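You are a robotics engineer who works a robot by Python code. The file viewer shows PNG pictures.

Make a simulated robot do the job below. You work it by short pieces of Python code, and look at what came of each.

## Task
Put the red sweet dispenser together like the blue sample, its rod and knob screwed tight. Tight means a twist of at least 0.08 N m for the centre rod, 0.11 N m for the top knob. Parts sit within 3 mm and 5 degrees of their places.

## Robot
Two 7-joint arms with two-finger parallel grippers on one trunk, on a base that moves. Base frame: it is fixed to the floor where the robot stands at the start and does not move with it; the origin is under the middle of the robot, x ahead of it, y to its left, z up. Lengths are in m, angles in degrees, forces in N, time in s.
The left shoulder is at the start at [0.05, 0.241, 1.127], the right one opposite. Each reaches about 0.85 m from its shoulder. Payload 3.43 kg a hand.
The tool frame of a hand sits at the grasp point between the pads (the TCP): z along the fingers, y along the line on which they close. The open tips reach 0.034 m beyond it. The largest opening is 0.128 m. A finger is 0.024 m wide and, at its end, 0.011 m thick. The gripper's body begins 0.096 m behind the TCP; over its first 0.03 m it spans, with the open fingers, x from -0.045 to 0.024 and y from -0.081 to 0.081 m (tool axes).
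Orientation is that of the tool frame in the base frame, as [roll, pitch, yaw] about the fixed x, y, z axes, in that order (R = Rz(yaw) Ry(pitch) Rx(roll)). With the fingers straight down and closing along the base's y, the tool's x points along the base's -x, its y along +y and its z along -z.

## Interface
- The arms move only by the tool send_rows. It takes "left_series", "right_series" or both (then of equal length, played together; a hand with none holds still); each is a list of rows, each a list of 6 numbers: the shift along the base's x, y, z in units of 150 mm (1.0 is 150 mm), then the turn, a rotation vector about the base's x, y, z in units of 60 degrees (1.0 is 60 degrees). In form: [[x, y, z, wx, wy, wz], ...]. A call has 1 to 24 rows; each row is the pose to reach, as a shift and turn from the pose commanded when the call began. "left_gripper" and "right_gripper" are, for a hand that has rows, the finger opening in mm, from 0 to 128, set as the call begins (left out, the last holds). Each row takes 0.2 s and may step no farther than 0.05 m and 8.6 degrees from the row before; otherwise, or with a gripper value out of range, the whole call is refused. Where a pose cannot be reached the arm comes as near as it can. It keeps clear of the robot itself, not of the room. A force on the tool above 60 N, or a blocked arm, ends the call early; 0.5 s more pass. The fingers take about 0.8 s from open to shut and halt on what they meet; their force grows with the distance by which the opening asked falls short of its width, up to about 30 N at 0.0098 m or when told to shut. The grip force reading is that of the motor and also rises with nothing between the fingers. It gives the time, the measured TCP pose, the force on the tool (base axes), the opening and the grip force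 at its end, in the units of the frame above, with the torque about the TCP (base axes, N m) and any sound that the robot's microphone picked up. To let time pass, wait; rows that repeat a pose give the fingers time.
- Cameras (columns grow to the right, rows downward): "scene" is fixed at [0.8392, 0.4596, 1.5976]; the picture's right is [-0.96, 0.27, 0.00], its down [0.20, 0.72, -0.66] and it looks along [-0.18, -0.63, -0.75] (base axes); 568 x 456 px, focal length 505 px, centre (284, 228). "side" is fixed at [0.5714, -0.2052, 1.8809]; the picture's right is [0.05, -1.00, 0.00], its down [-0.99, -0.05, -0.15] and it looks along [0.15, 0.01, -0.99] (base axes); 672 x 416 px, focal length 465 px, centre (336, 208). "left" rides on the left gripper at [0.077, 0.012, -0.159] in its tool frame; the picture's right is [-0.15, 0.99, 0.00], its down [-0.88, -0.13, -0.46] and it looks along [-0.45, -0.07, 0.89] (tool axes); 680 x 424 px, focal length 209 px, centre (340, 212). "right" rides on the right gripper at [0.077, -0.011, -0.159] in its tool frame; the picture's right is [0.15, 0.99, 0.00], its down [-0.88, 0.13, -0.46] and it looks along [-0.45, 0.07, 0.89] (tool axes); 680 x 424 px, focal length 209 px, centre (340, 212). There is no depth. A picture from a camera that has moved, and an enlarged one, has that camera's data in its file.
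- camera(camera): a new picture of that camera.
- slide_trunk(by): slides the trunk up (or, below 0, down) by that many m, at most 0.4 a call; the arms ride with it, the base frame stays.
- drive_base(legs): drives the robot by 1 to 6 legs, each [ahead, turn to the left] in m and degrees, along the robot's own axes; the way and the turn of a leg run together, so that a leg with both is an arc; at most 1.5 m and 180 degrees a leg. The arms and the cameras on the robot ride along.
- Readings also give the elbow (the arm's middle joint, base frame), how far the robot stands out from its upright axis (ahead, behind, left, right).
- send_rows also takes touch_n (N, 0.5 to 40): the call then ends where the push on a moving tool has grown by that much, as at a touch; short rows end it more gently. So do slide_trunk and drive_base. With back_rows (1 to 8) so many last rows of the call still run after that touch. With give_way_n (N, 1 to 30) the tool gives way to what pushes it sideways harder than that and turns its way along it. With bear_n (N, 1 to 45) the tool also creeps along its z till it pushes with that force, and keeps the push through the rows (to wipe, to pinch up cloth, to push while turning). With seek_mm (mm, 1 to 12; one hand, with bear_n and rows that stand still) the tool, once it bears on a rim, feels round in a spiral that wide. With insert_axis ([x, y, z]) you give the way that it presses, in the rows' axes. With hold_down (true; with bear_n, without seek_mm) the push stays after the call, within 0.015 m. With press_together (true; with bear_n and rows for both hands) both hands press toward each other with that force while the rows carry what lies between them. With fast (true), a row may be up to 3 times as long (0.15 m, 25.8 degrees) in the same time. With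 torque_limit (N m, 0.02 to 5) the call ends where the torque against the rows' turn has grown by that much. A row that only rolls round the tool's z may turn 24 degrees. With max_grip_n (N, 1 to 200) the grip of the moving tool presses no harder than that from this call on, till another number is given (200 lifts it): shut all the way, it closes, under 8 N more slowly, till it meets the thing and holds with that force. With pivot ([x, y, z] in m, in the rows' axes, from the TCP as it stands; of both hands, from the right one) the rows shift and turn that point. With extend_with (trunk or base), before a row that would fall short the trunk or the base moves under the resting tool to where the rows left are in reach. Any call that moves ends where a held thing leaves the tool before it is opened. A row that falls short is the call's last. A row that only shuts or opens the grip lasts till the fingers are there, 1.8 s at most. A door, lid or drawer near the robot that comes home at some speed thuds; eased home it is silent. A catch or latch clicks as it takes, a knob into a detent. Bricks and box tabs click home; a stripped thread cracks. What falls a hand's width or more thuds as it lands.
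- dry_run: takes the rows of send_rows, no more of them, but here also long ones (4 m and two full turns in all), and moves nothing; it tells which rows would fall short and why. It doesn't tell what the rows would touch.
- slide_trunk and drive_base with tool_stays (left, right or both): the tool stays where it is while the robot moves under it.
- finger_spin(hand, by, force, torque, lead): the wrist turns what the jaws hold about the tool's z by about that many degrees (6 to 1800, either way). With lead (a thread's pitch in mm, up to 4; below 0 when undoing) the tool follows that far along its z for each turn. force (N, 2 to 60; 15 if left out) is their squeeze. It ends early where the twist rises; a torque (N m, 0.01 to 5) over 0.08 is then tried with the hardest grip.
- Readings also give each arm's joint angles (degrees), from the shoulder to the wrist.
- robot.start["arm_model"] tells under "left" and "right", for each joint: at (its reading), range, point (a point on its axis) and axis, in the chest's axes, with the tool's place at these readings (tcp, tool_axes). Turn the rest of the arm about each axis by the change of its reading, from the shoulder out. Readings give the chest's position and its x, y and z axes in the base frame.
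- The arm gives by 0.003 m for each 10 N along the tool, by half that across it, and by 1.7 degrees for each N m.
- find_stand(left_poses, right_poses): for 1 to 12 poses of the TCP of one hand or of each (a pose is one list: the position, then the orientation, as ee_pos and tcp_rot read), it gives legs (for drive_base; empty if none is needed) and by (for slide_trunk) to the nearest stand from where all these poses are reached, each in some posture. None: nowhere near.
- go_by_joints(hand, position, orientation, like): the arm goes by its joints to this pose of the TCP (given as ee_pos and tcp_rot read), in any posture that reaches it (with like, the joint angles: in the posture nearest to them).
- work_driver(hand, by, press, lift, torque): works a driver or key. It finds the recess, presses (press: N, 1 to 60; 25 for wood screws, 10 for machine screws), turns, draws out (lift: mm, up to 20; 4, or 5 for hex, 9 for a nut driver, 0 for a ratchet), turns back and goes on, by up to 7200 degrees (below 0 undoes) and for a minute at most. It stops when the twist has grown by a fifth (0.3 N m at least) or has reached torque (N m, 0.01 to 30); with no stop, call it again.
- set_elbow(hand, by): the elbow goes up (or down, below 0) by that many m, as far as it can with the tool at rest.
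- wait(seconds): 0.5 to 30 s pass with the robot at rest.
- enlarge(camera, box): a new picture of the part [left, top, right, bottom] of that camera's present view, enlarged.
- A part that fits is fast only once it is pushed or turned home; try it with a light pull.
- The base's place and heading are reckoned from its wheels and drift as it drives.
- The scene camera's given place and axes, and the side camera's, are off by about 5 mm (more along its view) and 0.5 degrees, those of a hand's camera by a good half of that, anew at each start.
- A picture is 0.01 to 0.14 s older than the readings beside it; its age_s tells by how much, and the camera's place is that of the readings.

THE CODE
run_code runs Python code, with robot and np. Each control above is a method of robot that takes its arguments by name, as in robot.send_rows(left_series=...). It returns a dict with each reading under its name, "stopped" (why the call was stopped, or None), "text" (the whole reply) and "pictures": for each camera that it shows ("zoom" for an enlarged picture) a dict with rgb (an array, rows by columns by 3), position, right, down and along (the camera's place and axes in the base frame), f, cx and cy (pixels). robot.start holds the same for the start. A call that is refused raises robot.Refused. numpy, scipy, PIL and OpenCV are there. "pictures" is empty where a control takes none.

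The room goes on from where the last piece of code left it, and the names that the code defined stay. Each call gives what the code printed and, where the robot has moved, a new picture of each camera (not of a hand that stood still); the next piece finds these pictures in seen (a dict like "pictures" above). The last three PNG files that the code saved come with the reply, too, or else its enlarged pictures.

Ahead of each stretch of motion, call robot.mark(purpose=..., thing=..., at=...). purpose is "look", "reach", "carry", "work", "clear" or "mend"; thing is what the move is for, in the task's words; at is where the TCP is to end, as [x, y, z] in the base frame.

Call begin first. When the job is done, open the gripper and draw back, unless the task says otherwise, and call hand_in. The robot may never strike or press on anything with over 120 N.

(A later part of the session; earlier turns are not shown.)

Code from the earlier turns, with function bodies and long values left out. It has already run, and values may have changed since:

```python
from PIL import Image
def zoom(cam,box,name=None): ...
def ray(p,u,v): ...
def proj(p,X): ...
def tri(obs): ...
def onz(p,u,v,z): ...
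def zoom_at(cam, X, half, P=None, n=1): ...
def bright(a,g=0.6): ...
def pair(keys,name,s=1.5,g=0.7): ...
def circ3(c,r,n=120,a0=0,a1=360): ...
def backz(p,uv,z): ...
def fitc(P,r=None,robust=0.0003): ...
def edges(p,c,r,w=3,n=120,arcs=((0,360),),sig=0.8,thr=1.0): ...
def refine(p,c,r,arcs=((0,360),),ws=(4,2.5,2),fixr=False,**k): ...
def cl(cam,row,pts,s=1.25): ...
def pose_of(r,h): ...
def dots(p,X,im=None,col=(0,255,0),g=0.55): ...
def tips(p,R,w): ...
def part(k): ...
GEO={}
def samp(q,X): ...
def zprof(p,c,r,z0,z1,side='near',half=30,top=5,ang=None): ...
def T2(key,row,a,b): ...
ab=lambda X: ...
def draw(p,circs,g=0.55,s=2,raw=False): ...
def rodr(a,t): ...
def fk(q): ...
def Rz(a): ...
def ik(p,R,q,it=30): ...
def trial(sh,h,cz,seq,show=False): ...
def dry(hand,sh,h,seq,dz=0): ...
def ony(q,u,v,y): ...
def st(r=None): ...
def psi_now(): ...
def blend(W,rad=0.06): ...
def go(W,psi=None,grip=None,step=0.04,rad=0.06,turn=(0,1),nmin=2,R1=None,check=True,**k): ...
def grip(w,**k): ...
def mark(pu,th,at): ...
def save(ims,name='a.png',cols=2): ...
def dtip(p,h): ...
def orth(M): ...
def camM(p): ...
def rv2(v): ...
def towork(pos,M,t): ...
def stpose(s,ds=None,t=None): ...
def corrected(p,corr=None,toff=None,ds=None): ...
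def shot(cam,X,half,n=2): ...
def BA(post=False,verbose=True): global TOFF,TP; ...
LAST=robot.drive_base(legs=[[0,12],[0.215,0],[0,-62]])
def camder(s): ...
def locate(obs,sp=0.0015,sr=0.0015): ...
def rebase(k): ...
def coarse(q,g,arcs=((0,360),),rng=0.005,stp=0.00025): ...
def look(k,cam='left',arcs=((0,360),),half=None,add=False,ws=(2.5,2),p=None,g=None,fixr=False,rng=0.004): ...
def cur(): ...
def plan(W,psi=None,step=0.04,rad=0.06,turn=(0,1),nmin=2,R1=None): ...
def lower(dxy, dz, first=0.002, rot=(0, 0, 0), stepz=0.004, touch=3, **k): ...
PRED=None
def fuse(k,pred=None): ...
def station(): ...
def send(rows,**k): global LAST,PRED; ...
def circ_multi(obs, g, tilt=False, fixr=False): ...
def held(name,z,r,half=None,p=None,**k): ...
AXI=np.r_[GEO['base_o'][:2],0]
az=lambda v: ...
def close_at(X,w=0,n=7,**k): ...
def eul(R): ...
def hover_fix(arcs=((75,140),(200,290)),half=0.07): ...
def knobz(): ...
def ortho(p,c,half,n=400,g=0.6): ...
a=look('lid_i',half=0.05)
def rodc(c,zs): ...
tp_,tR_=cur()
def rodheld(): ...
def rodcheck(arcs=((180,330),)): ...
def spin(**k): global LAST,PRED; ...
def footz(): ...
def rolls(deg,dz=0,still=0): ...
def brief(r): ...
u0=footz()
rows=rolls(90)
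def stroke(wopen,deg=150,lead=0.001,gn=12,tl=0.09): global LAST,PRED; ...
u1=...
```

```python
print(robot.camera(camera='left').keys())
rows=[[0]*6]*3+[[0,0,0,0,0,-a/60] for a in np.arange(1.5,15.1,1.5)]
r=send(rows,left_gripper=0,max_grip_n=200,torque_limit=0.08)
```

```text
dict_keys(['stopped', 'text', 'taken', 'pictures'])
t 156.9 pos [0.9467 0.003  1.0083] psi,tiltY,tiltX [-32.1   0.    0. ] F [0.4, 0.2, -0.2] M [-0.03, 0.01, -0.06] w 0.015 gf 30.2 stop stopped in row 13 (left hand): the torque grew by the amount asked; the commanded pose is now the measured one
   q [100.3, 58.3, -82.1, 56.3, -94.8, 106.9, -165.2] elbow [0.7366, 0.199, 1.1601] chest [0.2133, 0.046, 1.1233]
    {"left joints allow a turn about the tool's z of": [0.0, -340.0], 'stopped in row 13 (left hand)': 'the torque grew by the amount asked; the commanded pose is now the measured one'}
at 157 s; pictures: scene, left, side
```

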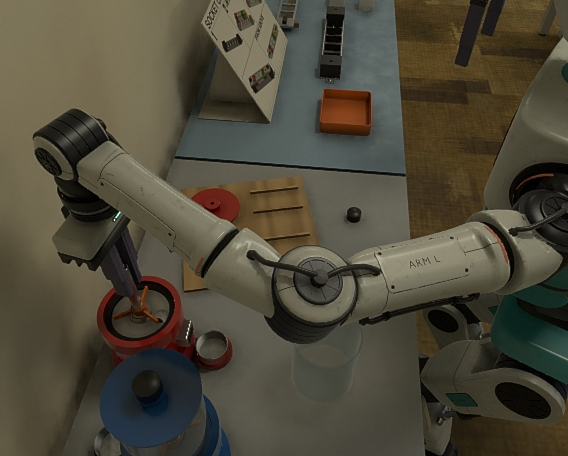

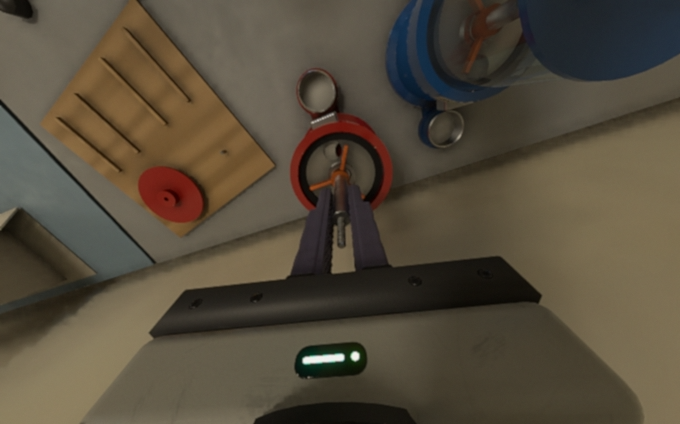

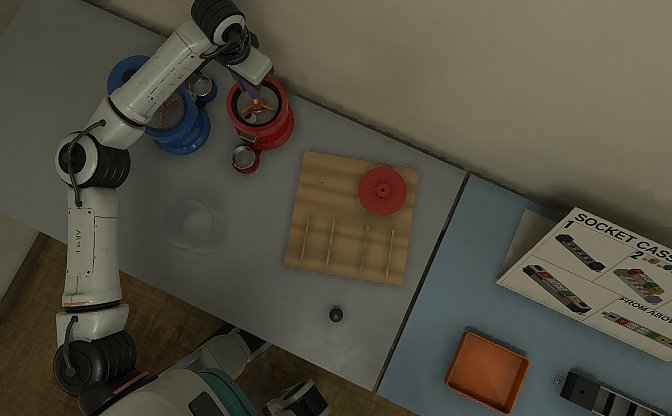

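```python
r=send(rolls(60,0,still=4),left_gripper=25)
spin(by=45,force=25,torque=0.16,lead=1.0)
print(LAST['text'][-500:])
u1=footz()
```

```text
t 159.1 pos [0.945  0.0014 1.0082] psi,tiltY,tiltX [28.3  0.   0. ] F [0.4, -0.5, -0.5] M [-0.01, -0.03, -0.03] w 0.0249 gf 0.0 stop None
   q [99.1, 58.2, -80.1, 56.3, -95.9, 107.4, -104.8] elbow [0.7351, 0.1984, 1.1577] chest [0.2133, 0.046, 1.1233]
    {"left joints allow a turn about the tool's z of": [60.0, -280.0]}
t 167.2 pos [0.9453 0.0019 1.007 ] psi,tiltY,tiltX [ 6.7   0.1  -0.01] F [0.7, 0.1, 0.2] M [-0.04, 0.02, -0.01] w 0.0254 gf 0.0 stop the twist at the wrist rose to the torque asked for
   q [98.9, 58.4, -79.8, 56.6, -96.0, 107.4, -126.4] elbow [0.7337, 0.1961, 1.155] chest [0.2133, 0.046, 1.1233]
    {'left_mean force': [0.0, -0.2, -0.23], 'right_mean force': [0.03, -0.57, 0.3], 'fingers rolled': 15.0, 'strokes': 2}
0.01]
right_grip_width: 0.1282
right_grip_force: 0.1
right_joint angles: [-10.2, 133.2, 44.7, 121.9, -39.4, 88.0, -127.3]
right_elbow: [-0.067, -0.3299, 1.3397]
trunk travel left (down, up): [-0.296, 0.105]
robot x, y, heading: [0.2174, 0.0441, -49.2]
stands out: [0.58, 0.28, 0.582, 0.529]
chest position: [0.2133, 0.046, 1.1233]
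chest axes: [[0.6539, -0.7566, 0.0], [0.7566, 0.6539, 0.0], [0.0, 0.0, 1.0]]
fingers rolled: 15.0
strokes: 2
stopped: the twist at the wrist rose to the torque asked for
foot edges [(0.9198, 1.1), (0.9209, 5.4), (0.9232, 0.3)]
at 167 s; pictures: scene, left, side, 565_zoom.png, 566_zoom.png, 567_zoom.png
```

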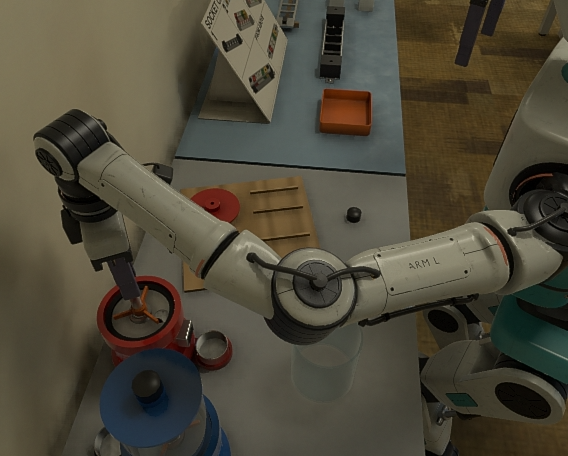

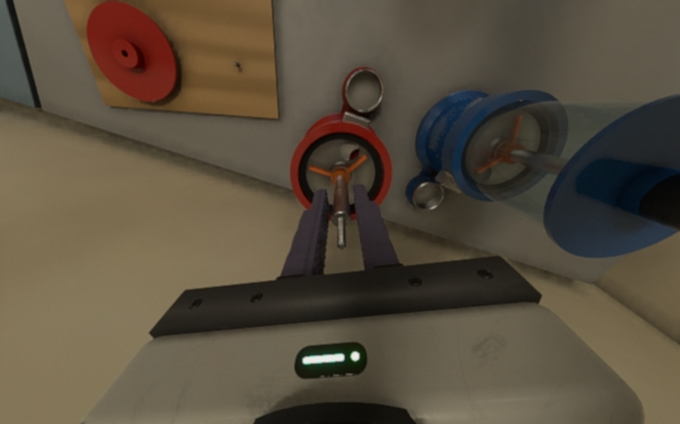

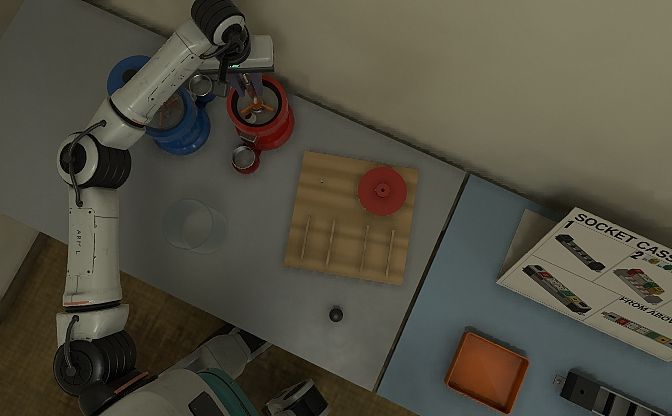

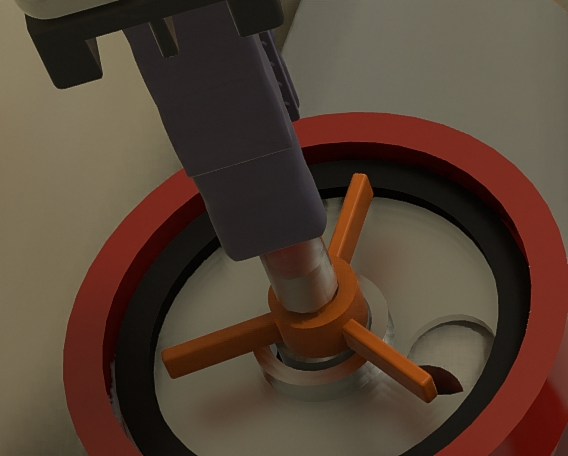

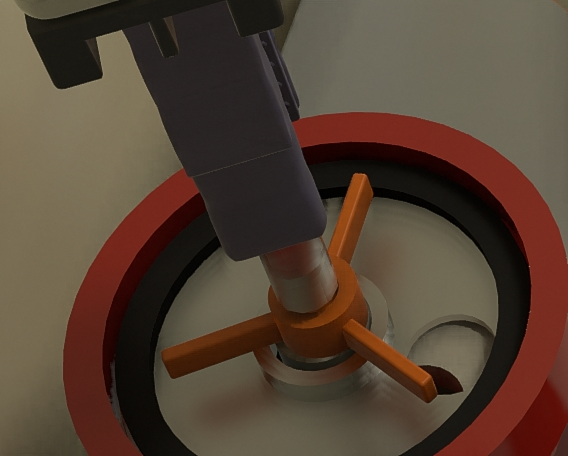

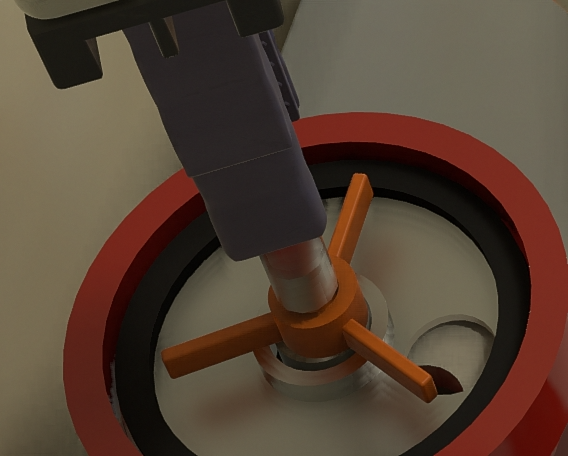

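```python
tb=np.r_[GEO['tube_o'][:2],0.880]
p0,R0_=cur();ps0=eul(R0_)[0]
def dr(seq):
    p0,R0_=cur();ps0=eul(R0_)[0]
    return robot.dry_run(left_series=[list((np.array(P)-p0)/0.15)+[0,0,(ps-ps0)/60] for P,ps in seq])['text']
t_=dr([(tb+[0,0,0.13],0),(tb,0),(tb+[0,0,0.1],0),([0.85,0.04,1.175],0),(AXI+[0,0,1.18],0),(AXI+[0,0,1.0],0)]);print(t_);assert 'every row' in t_
t_=np.array([0.385,0.923])
mark('reach','clear tube',tb)
go([p0+Rz(ps0)@[-0.07,0,0.005],tb+[0,0,0.125],tb],psi=0,grip=128,rad=0.05,step=0.035)
a=look('tube_o',half=0.065,arcs=((120,240),),rng=0.003,fixr=True);tp_,tR_=cur();print('tube in tool',tR_.T@(a[1][:3]-tp_),tp_)
Image.fromarray(draw(a[0],[a[1]],s=2)).save('a.png')
```

```text
left hand would fall short: row 4, 5 (row 4: joint 6 at its end (1 is at the shoulder); short by 0.204 m and 0.0 degrees; another posture of the arm reaches the last pose; with extend_with the robot looks for a place from which the rows are in reach)
Traceback (most recent call last):
  File "code59", line 7, in <module>
    t_=dr([(tb+[0,0,0.13],0),(tb,0),(tb+[0,0,0.1],0),([0.85,0.04,1.175],0),(AXI+[0,0,1.18],0),(AXI+[0,0,1.0],0)]);print(t_);assert 'every row' in t_
                                                                                                                                   ^^^^^^^^^^^^^^^^^
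AssertionError
at 167 s; pictures: scene, side
```

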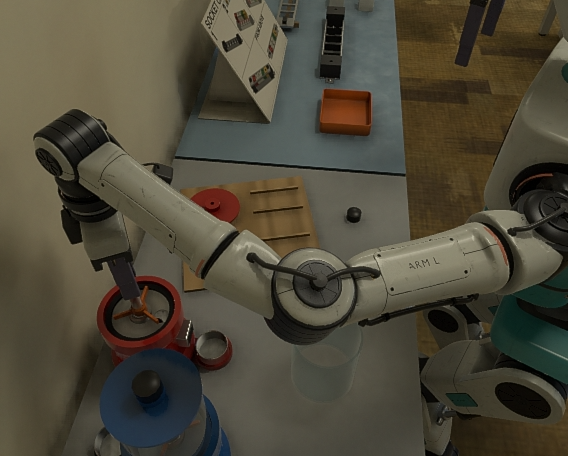

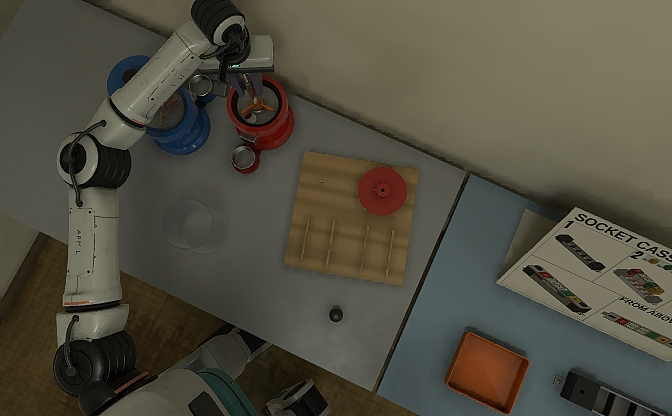

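```python
t_=np.array([0.385,0.923])
tb=np.r_[GEO['tube_o'][:2],0.866]
for dz in (0,0.05,0.075,0.095):
    o=np.array([0,0,-dz])
    print(dz,dr([(tb+[0,0,0.13],0),(tb,0),(tb+o+[0,0,0.1],0),(o+[0.85,0.04,1.16],0),(o+AXI+[0,0,1.165],0),(o+AXI+[0,0,0.986],0)])['x' if 0 else slice(0,150)])
    print('   ',dr([(o+AXI+[0,0,1.11],0),(o+[0.79,-0.293,0.95],10),(o+[0.79,-0.293,0.833],10),(o+[0.79,-0.293,0.95],10),(o+AXI+[0,0,1.125],10),(o+AXI+[0,0,1.07],10),(o+[0.497,-0.204,0.95],2),(o+[0.497,-0.204,0.815],2),(o+AXI+[0,0,1.11],120),(o+AXI+[0,0,1.085],-30)])[:150])
```

```text
0 left hand would fall short: row 4 (row 4: joint 6 at its end (1 is at the shoulder); short by 0.187 m and 0.0 degrees; another posture of the arm reac
    every row is in reach
0.05 every row is in reach
    every row is in reach
0.075 every row is in reach
    every row is in reach
0.095 every row is in reach
    every row is in reach
at 167 s; pictures: scene, side
```

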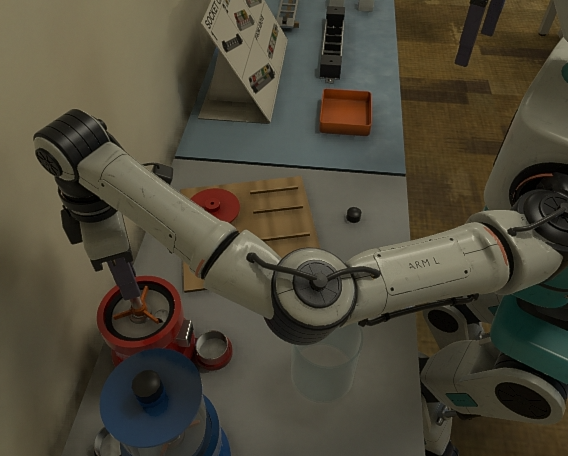

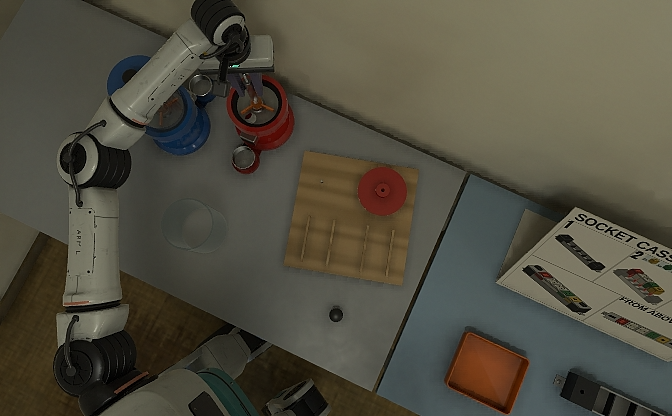

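```python
p0,R0_=cur();ps0=eul(R0_)[0]
mark('reach','clear tube',tb)
go([p0+Rz(ps0)@[-0.07,0,0.005],tb+[0,0,0.15],tb],psi=0,grip=128,rad=0.045,step=0.035)
a=look('tube_o',half=0.065,arcs=((120,240),),rng=0.003,fixr=True);tp_,tR_=cur();print('tube in tool',tR_.T@(a[1][:3]-tp_),tp_)
Image.fromarray(draw(a[0],[a[1]],s=2)).save('a.png')
```

```text
t 170.7 pos [0.6705 0.1202 0.8669] psi,tiltY,tiltX [ 0.1 -0.2  0.1] F [0.1, -0.6, 0.1] M [-0.03, -0.02, -0.03] w 0.1282 gf 0.0 stop None
   q [85.2, 106.2, -90.9, 139.8, -93.6, 85.5, -97.0] elbow [0.6141, 0.4162, 1.1294] chest [0.2126, 0.0469, 1.1226]
    {"left joints allow a turn about the tool's z of": [70.0, -270.0]}
tube_o left c [0.6697 0.1202 0.9098] d(mm) [-0.34 -0.18] dr 0.0 sd 0.12 inl 0.97 34
tube in tool [ 0.0003 -0.0003 -0.0432] [0.6701 0.1206 0.8666]
at 171 s; pictures: scene, left, side, a.png
```

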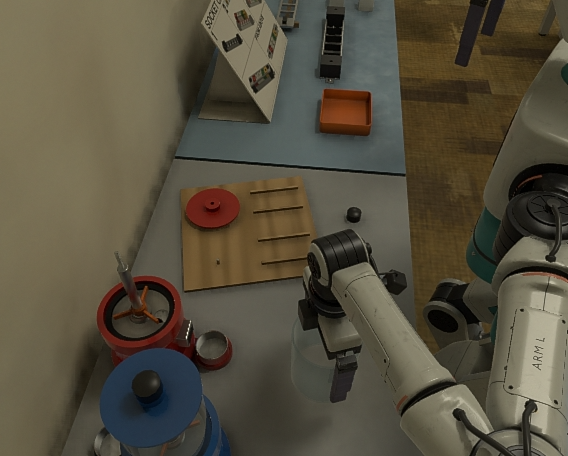

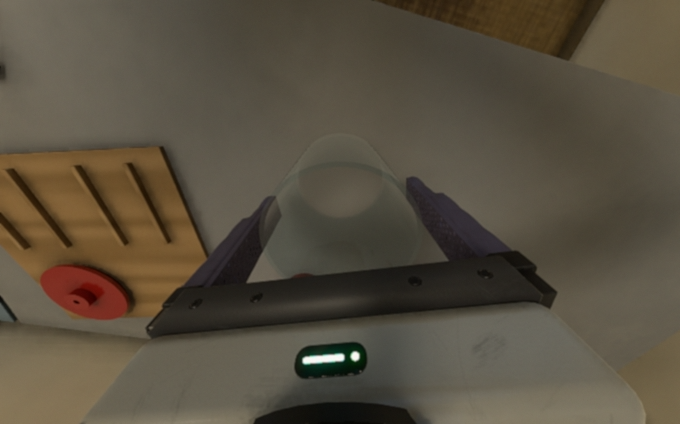

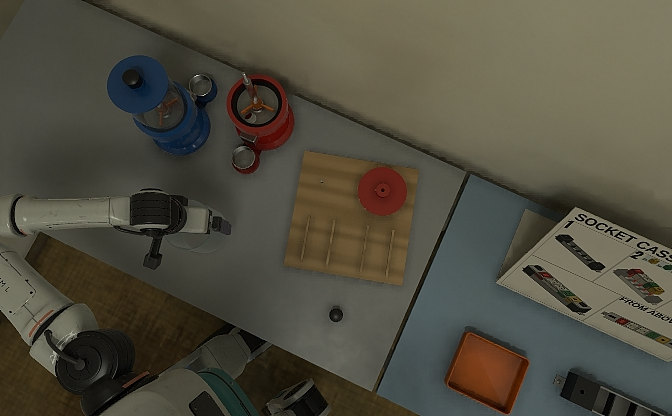

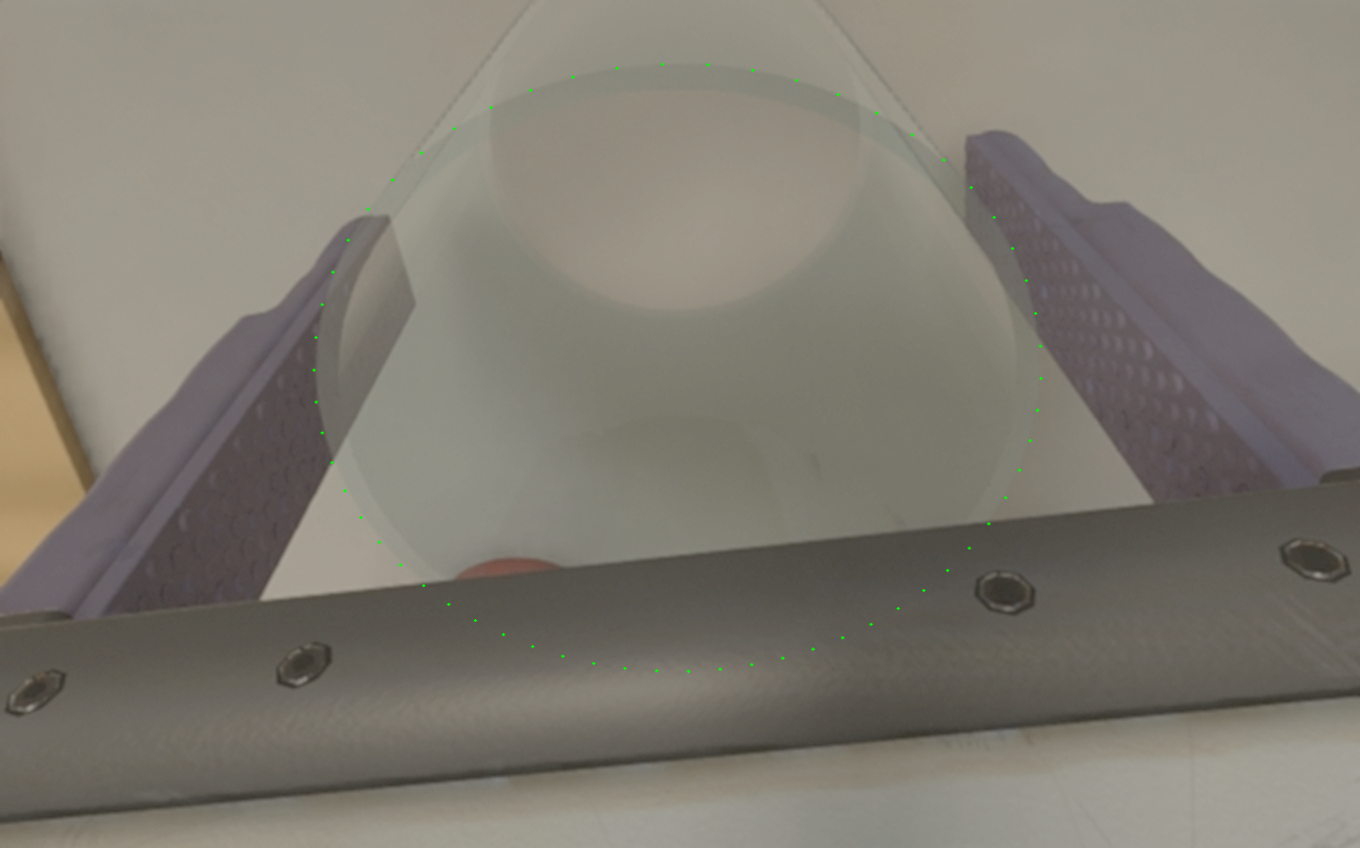

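```python
u=look('base_o','scene',half=0.08,rng=0.001);v=look('base_o','side',half=0.08,rng=0.001);look('tray_o','side',arcs=((150,290),),rng=0.001,fixr=True)
rt=[shot(c,AXI+[0,0,1.03],0.02,n=3) for c in('scene','side')]
save([draw(x,rodc([0.9455,0.002],((1.019,0.0078),(1.0547,0.002))),s=1) for x in rt],'b.png')
grip(0,max_grip_n=18)
assert 0.104<LAST['left_grip_width']<0.112 and LAST['left_grip_force']>12
mark('carry','clear tube',AXI+[0,0,0.9865])
LAST=robot.slide_trunk(by=0.07);PRED=None;st()
assert LAST['stopped'] is None
go([[0.835,0.047,1.167],AXI+[0,0,1.167],AXI+[0,-0.0003,1.0005]],psi=0,rad=0.04,step=0.036)
b=hover_fix(arcs=((95,140),(205,275)),half=0.08)
def tubeheld():
    tp_,tR_=cur();return [np.r_[tp_+tR_@[0.0003,0,z],r] for z,r in((0.087,0.0549),(-0.0432,0.0549))]
u=shot('scene',AXI+[0,0,0.915],0.07,n=3);v=shot('side',AXI+[0,0,0.915],0.07,n=3);print(tubeheld())
save([draw(x,tubeheld(),s=1) for x in (b[0],u,v)])
```

```text
base_o scene c [0.9455 0.0019 0.9074] d(mm) [-0.09 -0.06] dr 0.02 sd 0.06 inl 1.0 115
base_o side c [0.9455 0.0019 0.9074] d(mm) [-0.03 -0.04] dr 0.04 sd 0.07 inl 0.98 117
tray_o side c [0.8447 0.0388 0.7924] d(mm) [0.01 0.06] dr 0.0 sd 0.05 inl 0.98 45
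t 172.1 pos [0.6705 0.1207 0.8677] psi,tiltY,tiltX [ 0.1 -0.2  0.1] F [0.9, 0.4, -0.7] M [-0.04, 0.02, 0.02] w 0.1093 gf 16.0 stop None
   q [85.2, 106.0, -90.8, 139.8, -93.6, 85.5, -96.8] elbow [0.6141, 0.4162, 1.1294] chest [0.2126, 0.0469, 1.1226]
    {'left_mean force': [0.02, -0.07, -0.05], 'right_mean force': [0.22, -0.13, -0.01], "left joints allow a turn about the tool's z of": [70.0, -270.0]}
t 173.5 pos [0.6714 0.1206 0.936 ] psi,tiltY,tiltX [ 0.1 -0.2  0.1] F [0.1, -0.5, -1.6] M [0.0, 0.0, -0.01] w 0.1093 gf 16.1 stop None
   q [87.7, 106.0, -93.5, 139.7, -94.2, 85.9, -96.9] elbow [0.6119, 0.4132, 1.1997] chest [0.2125, 0.0465, 1.1941]
t 177.9 pos [0.9457 0.0025 1.0013] psi,tiltY,tiltX [ 0.  -0.1  0.1] F [-0.1, 0.6, -2.3] M [0.01, 0.02, -0.04] w 0.1093 gf 16.8 stop None
   q [103.1, 61.4, -103.3, 61.8, -83.8, 91.4, -131.0] elbow [0.7334, 0.215, 1.2264] chest [0.2143, 0.0459, 1.1954]
    {"left joints allow a turn about the tool's z of": [40.0, -300.0]}
base_o left c [0.9461 0.0021 0.9074] d(mm) [0.56 0.11] dr 0.0 sd 0.12 inl 0.89 33
lid_i left c [ 0.7913 -0.2921  0.8115] d(mm) [0.93 0.86] dr -0.0 sd 0.03 inl 1.0 120
station t177.90 [-0.49 -0.03  0.83] [-0.02  0.02 -0.03] cost 0.8 sd [0.23 0.15 0.47] true [0.9449 0.0018 1.0019]
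[ 0.0824 -0.0358  0.0479]
[array([0.9446, 0.0019, 0.9149, 0.0549]), array([0.9445, 0.0018, 1.0451, 0.0549])]
at 178 s; pictures: scene, right, left, side, b.png, a.png
```

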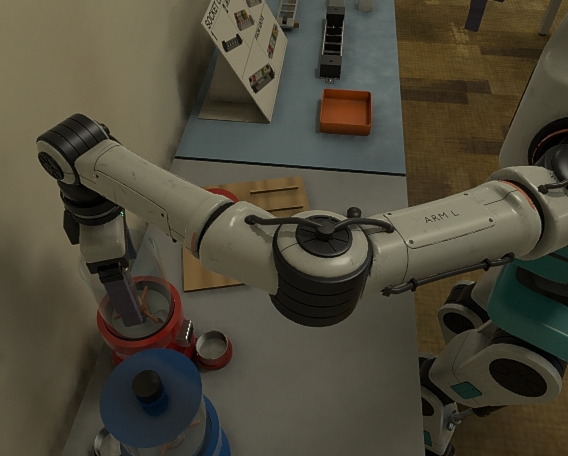

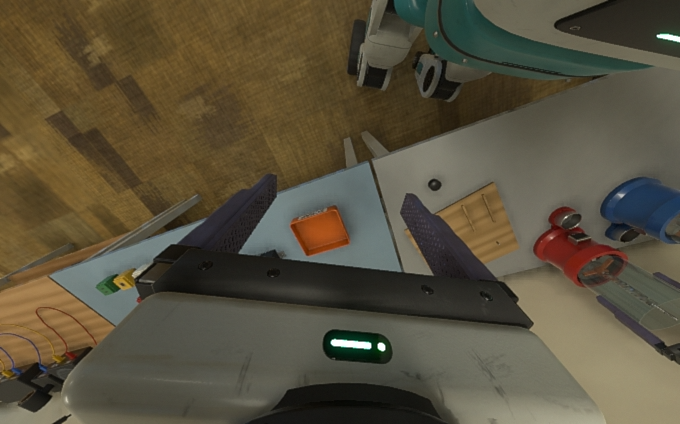

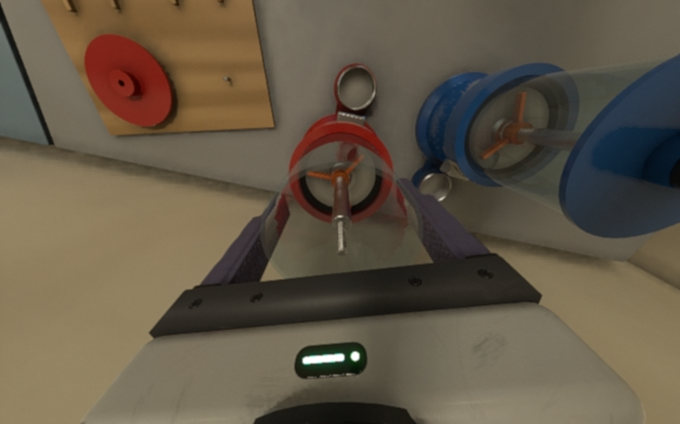

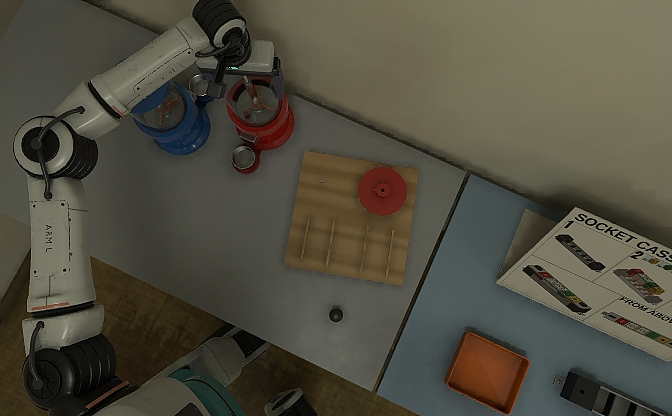

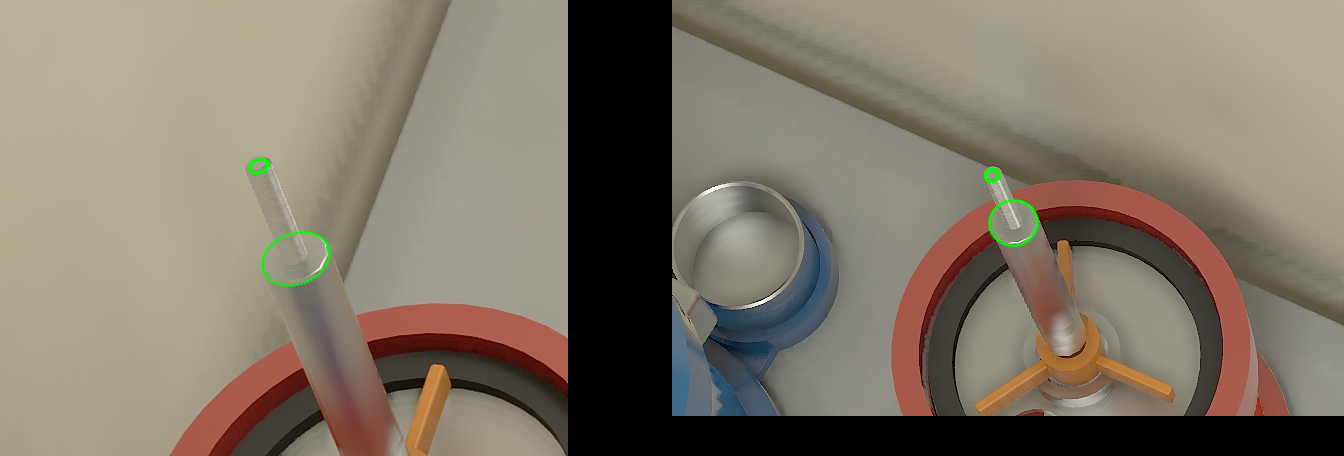

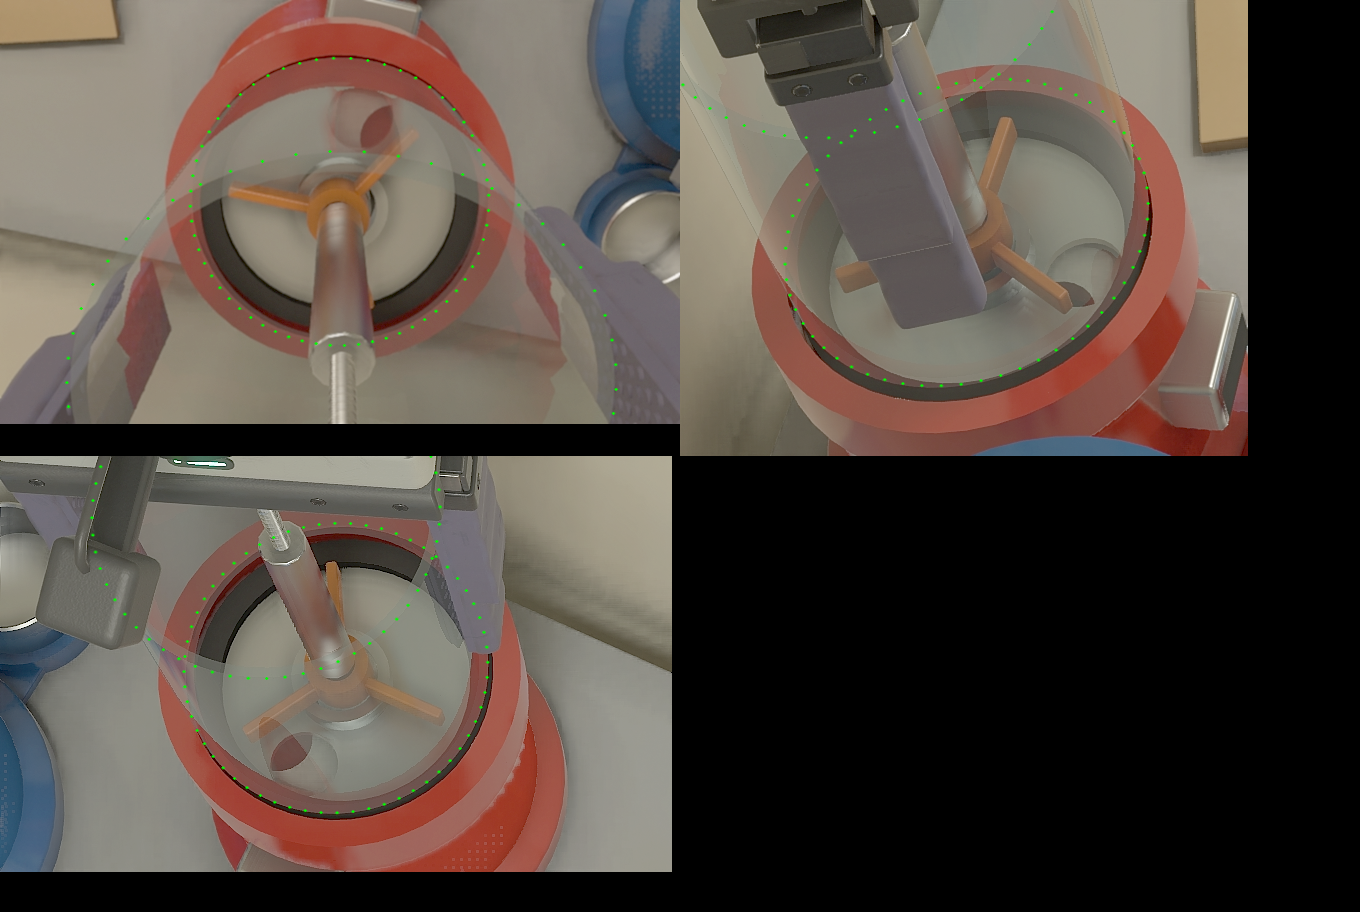

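```python
g=tubeheld()[0]
u=look('tube foot',p=u,g=g,arcs=((40,170),),rng=0.001,fixr=True);v=look('tube foot',p=v,g=g,arcs=((140,270),),rng=0.001,fixr=True)
x=circ_multi([(u[0],u[2]),(v[0],v[2])],g,fixr=True)
d=np.array([0.9455,0.002])-(x[:2]+g[:2])/2;print(d);assert np.abs(d).max()<0.002
r=lower(d*0.85,0.018,first=0.001,stepz=0.003,touch=4)
b=hover_fix(arcs=((95,140),(205,275)),half=0.08);print(tubeheld())
u=shot('scene',AXI+[0,0,0.915],0.07,n=3);v=shot('side',AXI+[0,0,0.915],0.07,n=3)
save([draw(x,tubeheld(),s=1) for x in (u,v)])
```

```text
tube foot scene c [0.9445 0.0025 0.9149] d(mm) [-0.1   0.55] dr 0.0 sd 0.04 inl 0.84 32
tube foot side c [0.9444 0.0017 0.9149] d(mm) [-0.26 -0.24] dr 0.0 sd 0.04 inl 1.0 41
  circle [0.9447 0.0019 0.9139 0.0549] tilt [0. 0.] rms 0.04
[0.0009 0.0001]
t 179.9 pos [ 0.9461 -0.0002  0.9875] psi,tiltY,tiltX [ 0.  -0.1  0.1] F [0.2, -0.1, -1.3] M [-0.01, 0.04, 0.05] w 0.1093 gf 16.4 stop stopped in row 7 (left hand): the force on the tool changed by as much as was asked; the commanded pose now lies on the row's line, as far along as the tool got
   q [101.3, 61.4, -103.2, 61.7, -83.8, 89.7, -131.1] elbow [0.7317, 0.2133, 1.2249] chest [0.2143, 0.0459, 1.1951]
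    {"left joints allow a turn about the tool's z of": [40.0, -300.0], 'stopped in row 7 (left hand)': "the force on the tool changed by as much as was asked; the commanded pose now lies on the row's line, as far along as the tool got"}
   cam-derived [0.946  0.0008 0.9878] [ 0.04 -0.1   0.07]
base_o left c [0.9461 0.0018 0.9074] d(mm) [ 0.52 -0.22] dr 0.0 sd 0.08 inl 0.89 33
lid_i left c [ 0.791  -0.2925  0.8115] d(mm) [0.59 0.38] dr 0.01 sd 0.03 inl 1.0 120
station t179.90 [-0.47  0.29  0.48] [-0.02  0.01  0.01] cost 0.6 sd [0.22 0.14 0.46] true [0.9456 0.0011 0.9882]
[ 0.0454 -0.0836  0.0502]
[array([0.9454, 0.0012, 0.9012, 0.0549]), array([0.9452, 0.001 , 1.0314, 0.0549])]
at 180 s; pictures: scene, left, side, a.png
```

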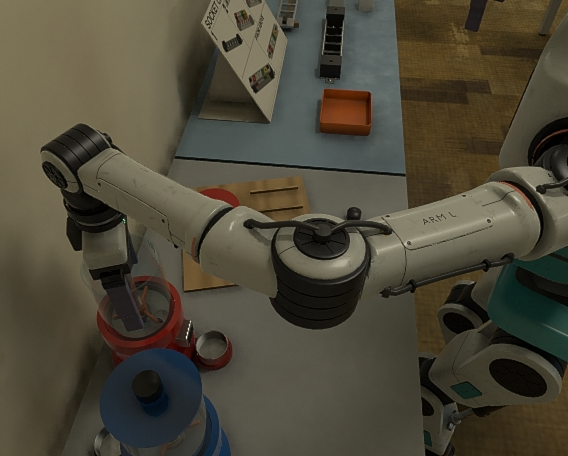

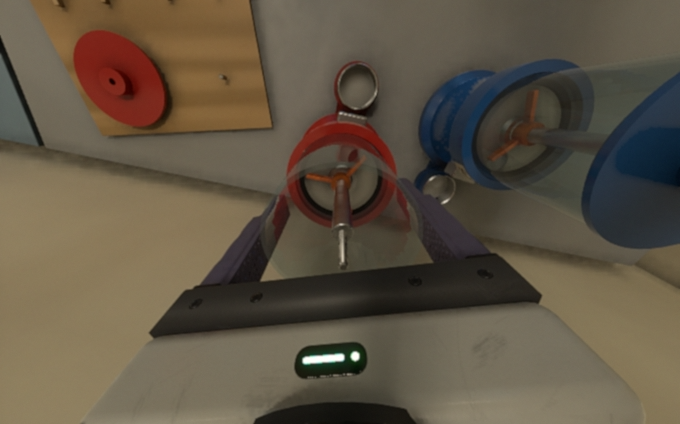

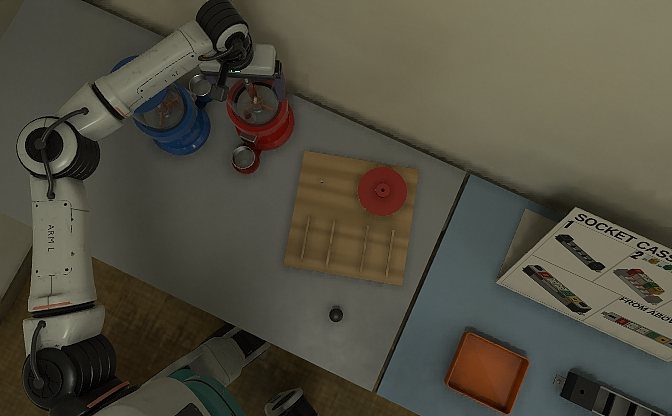

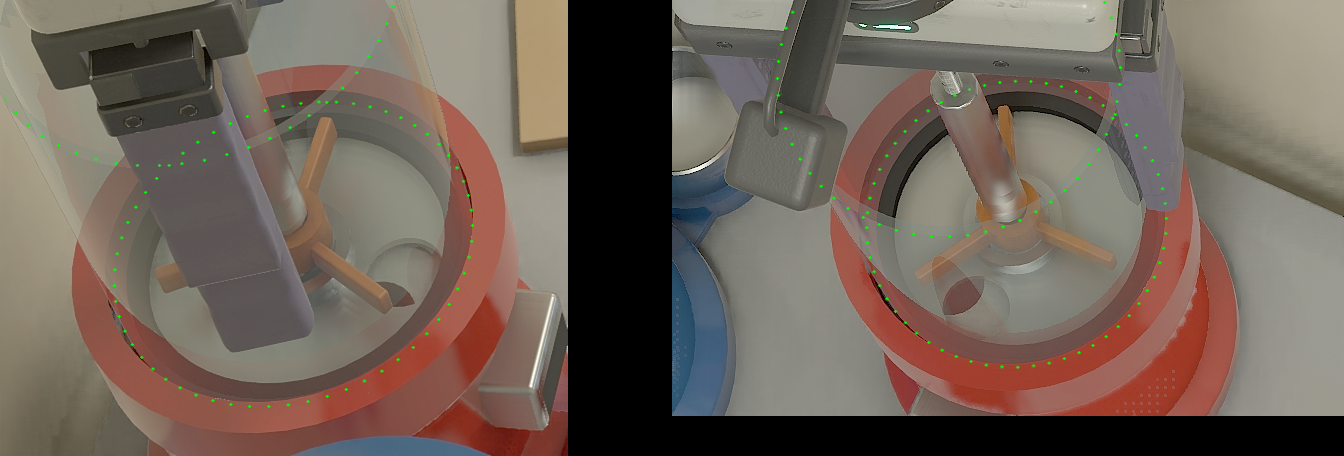

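```python
p0=cur()[0];back=p0+[-0.105,0,0.01]
mark('clear','clear tube',back)
grip(128)
go([back],step=0.03)
ld=np.r_[GEO['lid_o'][:2],GEO['lid_o'][2]+0.0025+0.034]
mark('reach','red lid',ld)
go([ld+[0,0.01,0.085],ld],psi=5,grip=54,rad=0.06)
a=look('lid_i',half=0.065,rng=0.003);b=look('lid_o',p=a[0],arcs=((120,250),(-20,25)),rng=0.003)
locate([('lid_i',a[0],a[2]),('lid_o',b[0],b[2])]);tp_,tR_=cur();print('hub in tool',tR_.T@(GEO['lid_i'][:3]-tp_),eul(tR_))
g=np.r_[0.9455,0.0015,1.030,0.0549]
u=look('tube top','scene',g=g,half=0.075,rng=0.0015);v=look('tube top','side',g=g,half=0.075,rng=0.0015)
TT=circ_multi([(u[0],u[2]),(v[0],v[2])],g,True)
save([draw(x[0],[x[1]],s=1) for x in (b,u,v)])
```

```text
t 180.7 pos [ 0.9462 -0.0002  0.9876] psi,tiltY,tiltX [ 0.  -0.1  0.1] F [-0.5, -0.8, -0.7] M [0.04, -0.02, -0.01] w 0.1281 gf 0.1 stop None
   q [101.3, 61.4, -103.2, 61.7, -83.8, 89.7, -131.1] elbow [0.7317, 0.2133, 1.2249] chest [0.2142, 0.0459, 1.1951]
    {'left_mean force': [0.0, -0.01, -0.9], 'right_mean force': [-0.26, -0.17, -0.02], "left joints allow a turn about the tool's z of": [40.0, -300.0]}
t 182.4 pos [0.8407 0.0033 0.9987] psi,tiltY,tiltX [ 0.1 -0.2  0.1] F [0.1, -0.6, 0.4] M [0.01, -0.01, 0.02] w 0.1281 gf 0.0 stop None
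   q [104.7, 73.1, -101.3, 93.9, -85.8, 92.6, -110.3] elbow [0.7173, 0.276, 1.217] chest [0.2142, 0.046, 1.1951]
    {"left joints allow a turn about the tool's z of": [60.0, -280.0]}
t 185.1 pos [ 0.7919 -0.2917  0.8338] psi,tiltY,tiltX [ 4.6   0.38 -0.23] F [-0.1, -0.1, 2.0] M [0.07, -0.01, -0.04] w 0.0563 gf 0.0 stop None
   q [80.8, 12.6, -101.1, 30.5, -82.9, 75.7, -108.4] elbow [0.661, -0.0305, 1.1419] chest [0.2139, 0.0461, 1.1953]
    {"left joints allow a turn about the tool's z of": [60.0, -280.0]}
lid_i left c [ 0.791  -0.2926  0.8115] d(mm) [0.55 0.37] dr -0.0 sd 0.03 inl 1.0 120
lid_o left c [ 0.7911 -0.2926  0.7992] d(mm) [0.69 0.36] dr 0.14 sd 0.08 inl 1.0 58
station t185.10 [-0.45 -0.37 -0.37] [-0.    0.02 -0.  ] cost 0.9 sd [0.13 0.11 0.3 ] true [ 0.7905 -0.2928  0.8346]
hub in tool [-0.0001 -0.0001  0.0231] [ 4.6504  0.399  -0.1889]
tube top scene c [0.9456 0.0014 1.03  ] d(mm) [ 0.09 -0.12] dr -0.1 sd 0.11 inl 0.96 114
tube top side c [0.9457 0.001  1.03  ] d(mm) [ 0.18 -0.51] dr -0.07 sd 0.12 inl 0.9 95
  circle [0.9457 0.0011 1.0297 0.0549] tilt [ 0.1  -0.06] rms 0.12
at 185 s; pictures: scene, left, side, a.png
```

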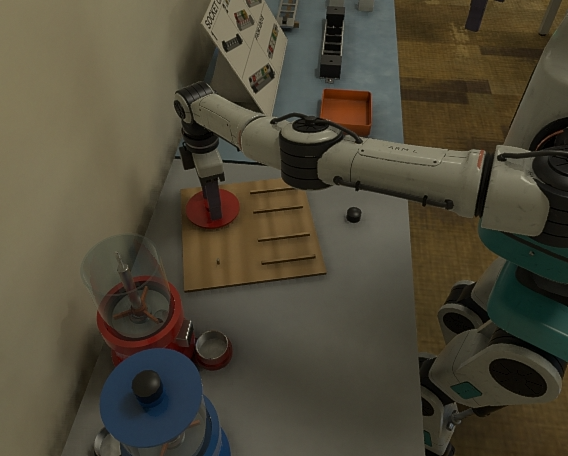

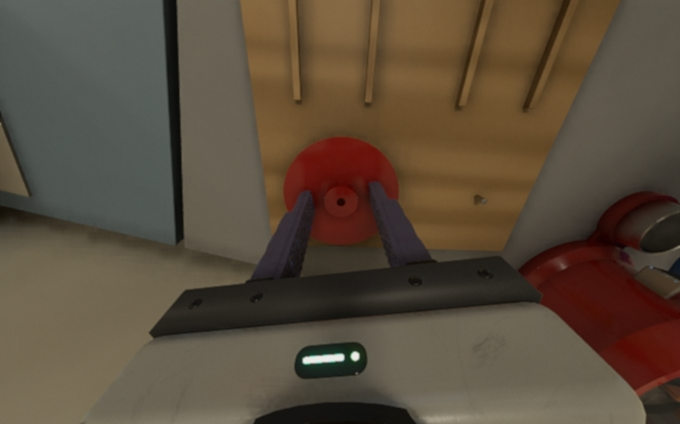

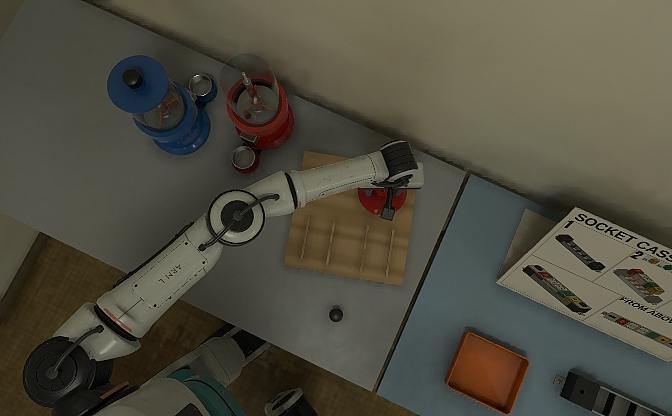

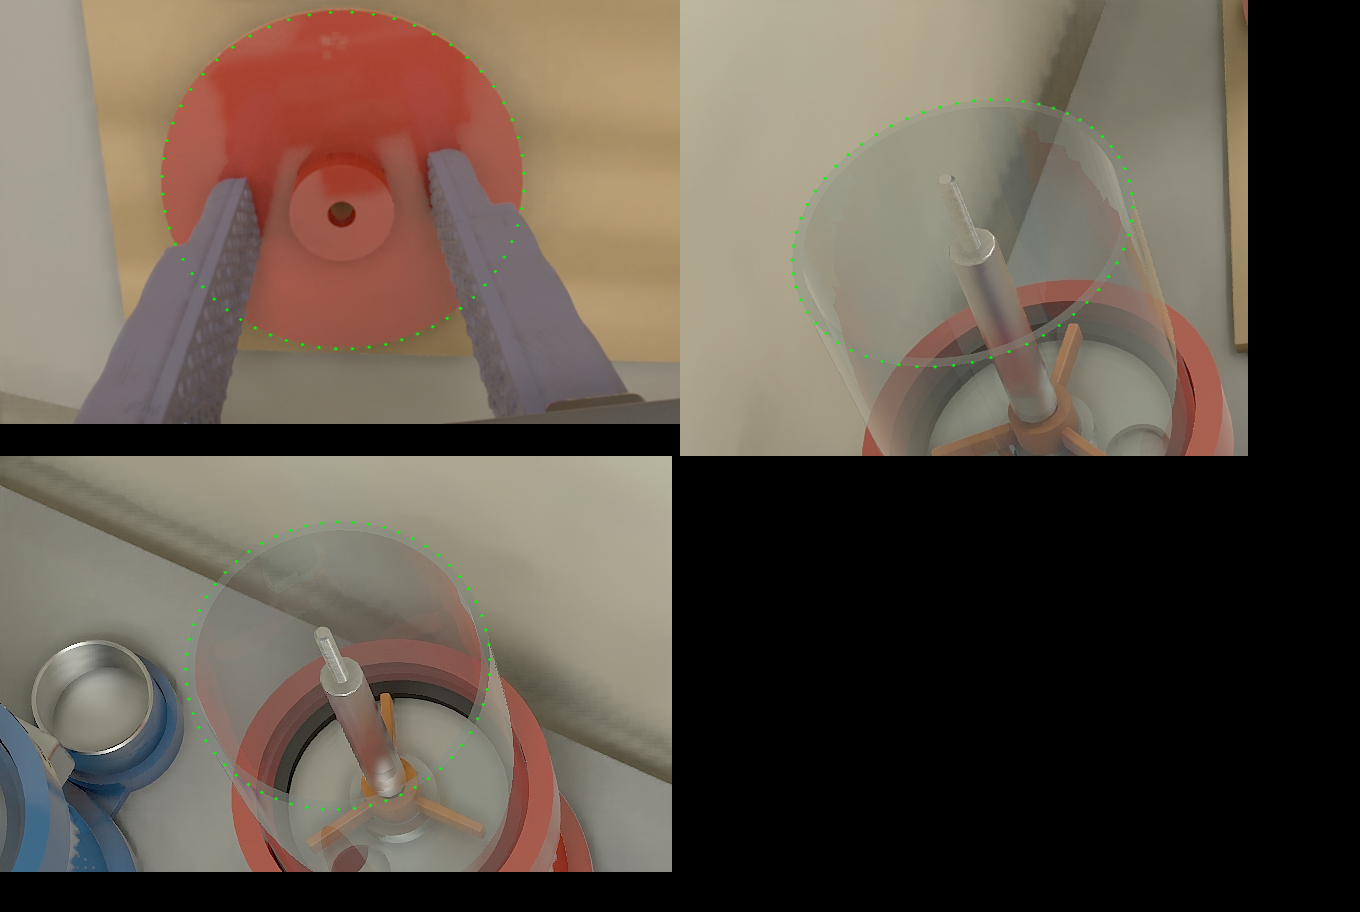

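```python
close_at(cur()[0]+[0,0,0.0015],max_grip_n=25)
assert 0.028<LAST['left_grip_width']<0.034 and LAST['left_grip_force']>15
mark('carry','red lid',AXI+[0,0,1.0715])
p0=cur()[0]
go([p0+[0,0,0.06],[0.885,-0.115,1.14],AXI+[0,-0.0005,1.14],AXI+[0,-0.0005,1.108]],psi=0,rad=0.04,step=0.04)
def lidfit():
    tp_,tR_=cur()
    a=held('lid_o',0.0362,0.058,half=0.07,rng=0.002,arcs=((115,245),(-22,22)));h=held('lid_i',0.024,0.00435,half=0.02,rng=0.002)
    u=held('lid_o',0.0362,0.058,half=0.07,cam='scene',rng=0.002,arcs=((30,70),(130,250)));v=held('lid_o',0.0362,0.058,half=0.07,cam='side',rng=0.002,arcs=((190,300),))
    return a,h,u,v
a,h,u,v=lidfit()
save([draw(x[0],[x[1]],s=1) for x in (a,h,u,v)])
```

```text
t 186.5 pos [ 0.7916 -0.2926  0.8336] psi,tiltY,tiltX [ 4.5   0.3  -0.02] F [0.4, 0.2, 0.4] M [0.0, 0.04, -0.03] w 0.0311 gf 23.8 stop None
   q [80.9, 12.4, -101.1, 30.5, -82.9, 75.9, -108.3] elbow [0.6618, -0.0336, 1.1455] chest [0.2142, 0.0459, 1.1952]
    {'left_mean force': [-0.08, 0.29, -0.04], 'right_mean force': [0.08, -0.25, -0.24], "left joints allow a turn about the tool's z of": [60.0, -280.0]}
t 190.1 pos [0.946  0.001  1.1085] psi,tiltY,tiltX [ 0.5  0.1 -0.1] F [-0.5, 0.1, -0.1] M [0.01, 0.0, -0.01] w 0.0311 gf 23.8 stop None
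   q [112.5, 56.1, -99.4, 52.8, -85.6, 105.0, -134.2] elbow [0.7308, 0.1959, 1.2611] chest [0.2121, 0.0471, 1.197]
    {"left joints allow a turn about the tool's z of": [30.0, -300.0]}
lid_o left c [0.946  0.0011 1.0718] d(mm) [0.38 0.05] dr 0.07 sd 0.09 inl 0.9 46
   in tool [-0.38  0.05 36.2 ]
lid_i left c [0.9458 0.0012 1.084 ] d(mm) [0.18 0.12] dr 0.05 sd 0.02 inl 1.0 120
   in tool [-0.18  0.12 24.  ]
lid_o scene c [ 0.9466 -0.0004  1.0718] d(mm) [ 0.99 -1.44] dr 0.12 sd 0.07 inl 1.0 48
   in tool [-0.97 -1.45 36.2 ]
lid_o side c [ 0.9448 -0.0003  1.0718] d(mm) [-0.8  -1.37] dr -0.38 sd 0.11 inl 0.89 32
   in tool [ 0.81 -1.36 36.21]
at 190 s; pictures: scene, left, side, a.png
```

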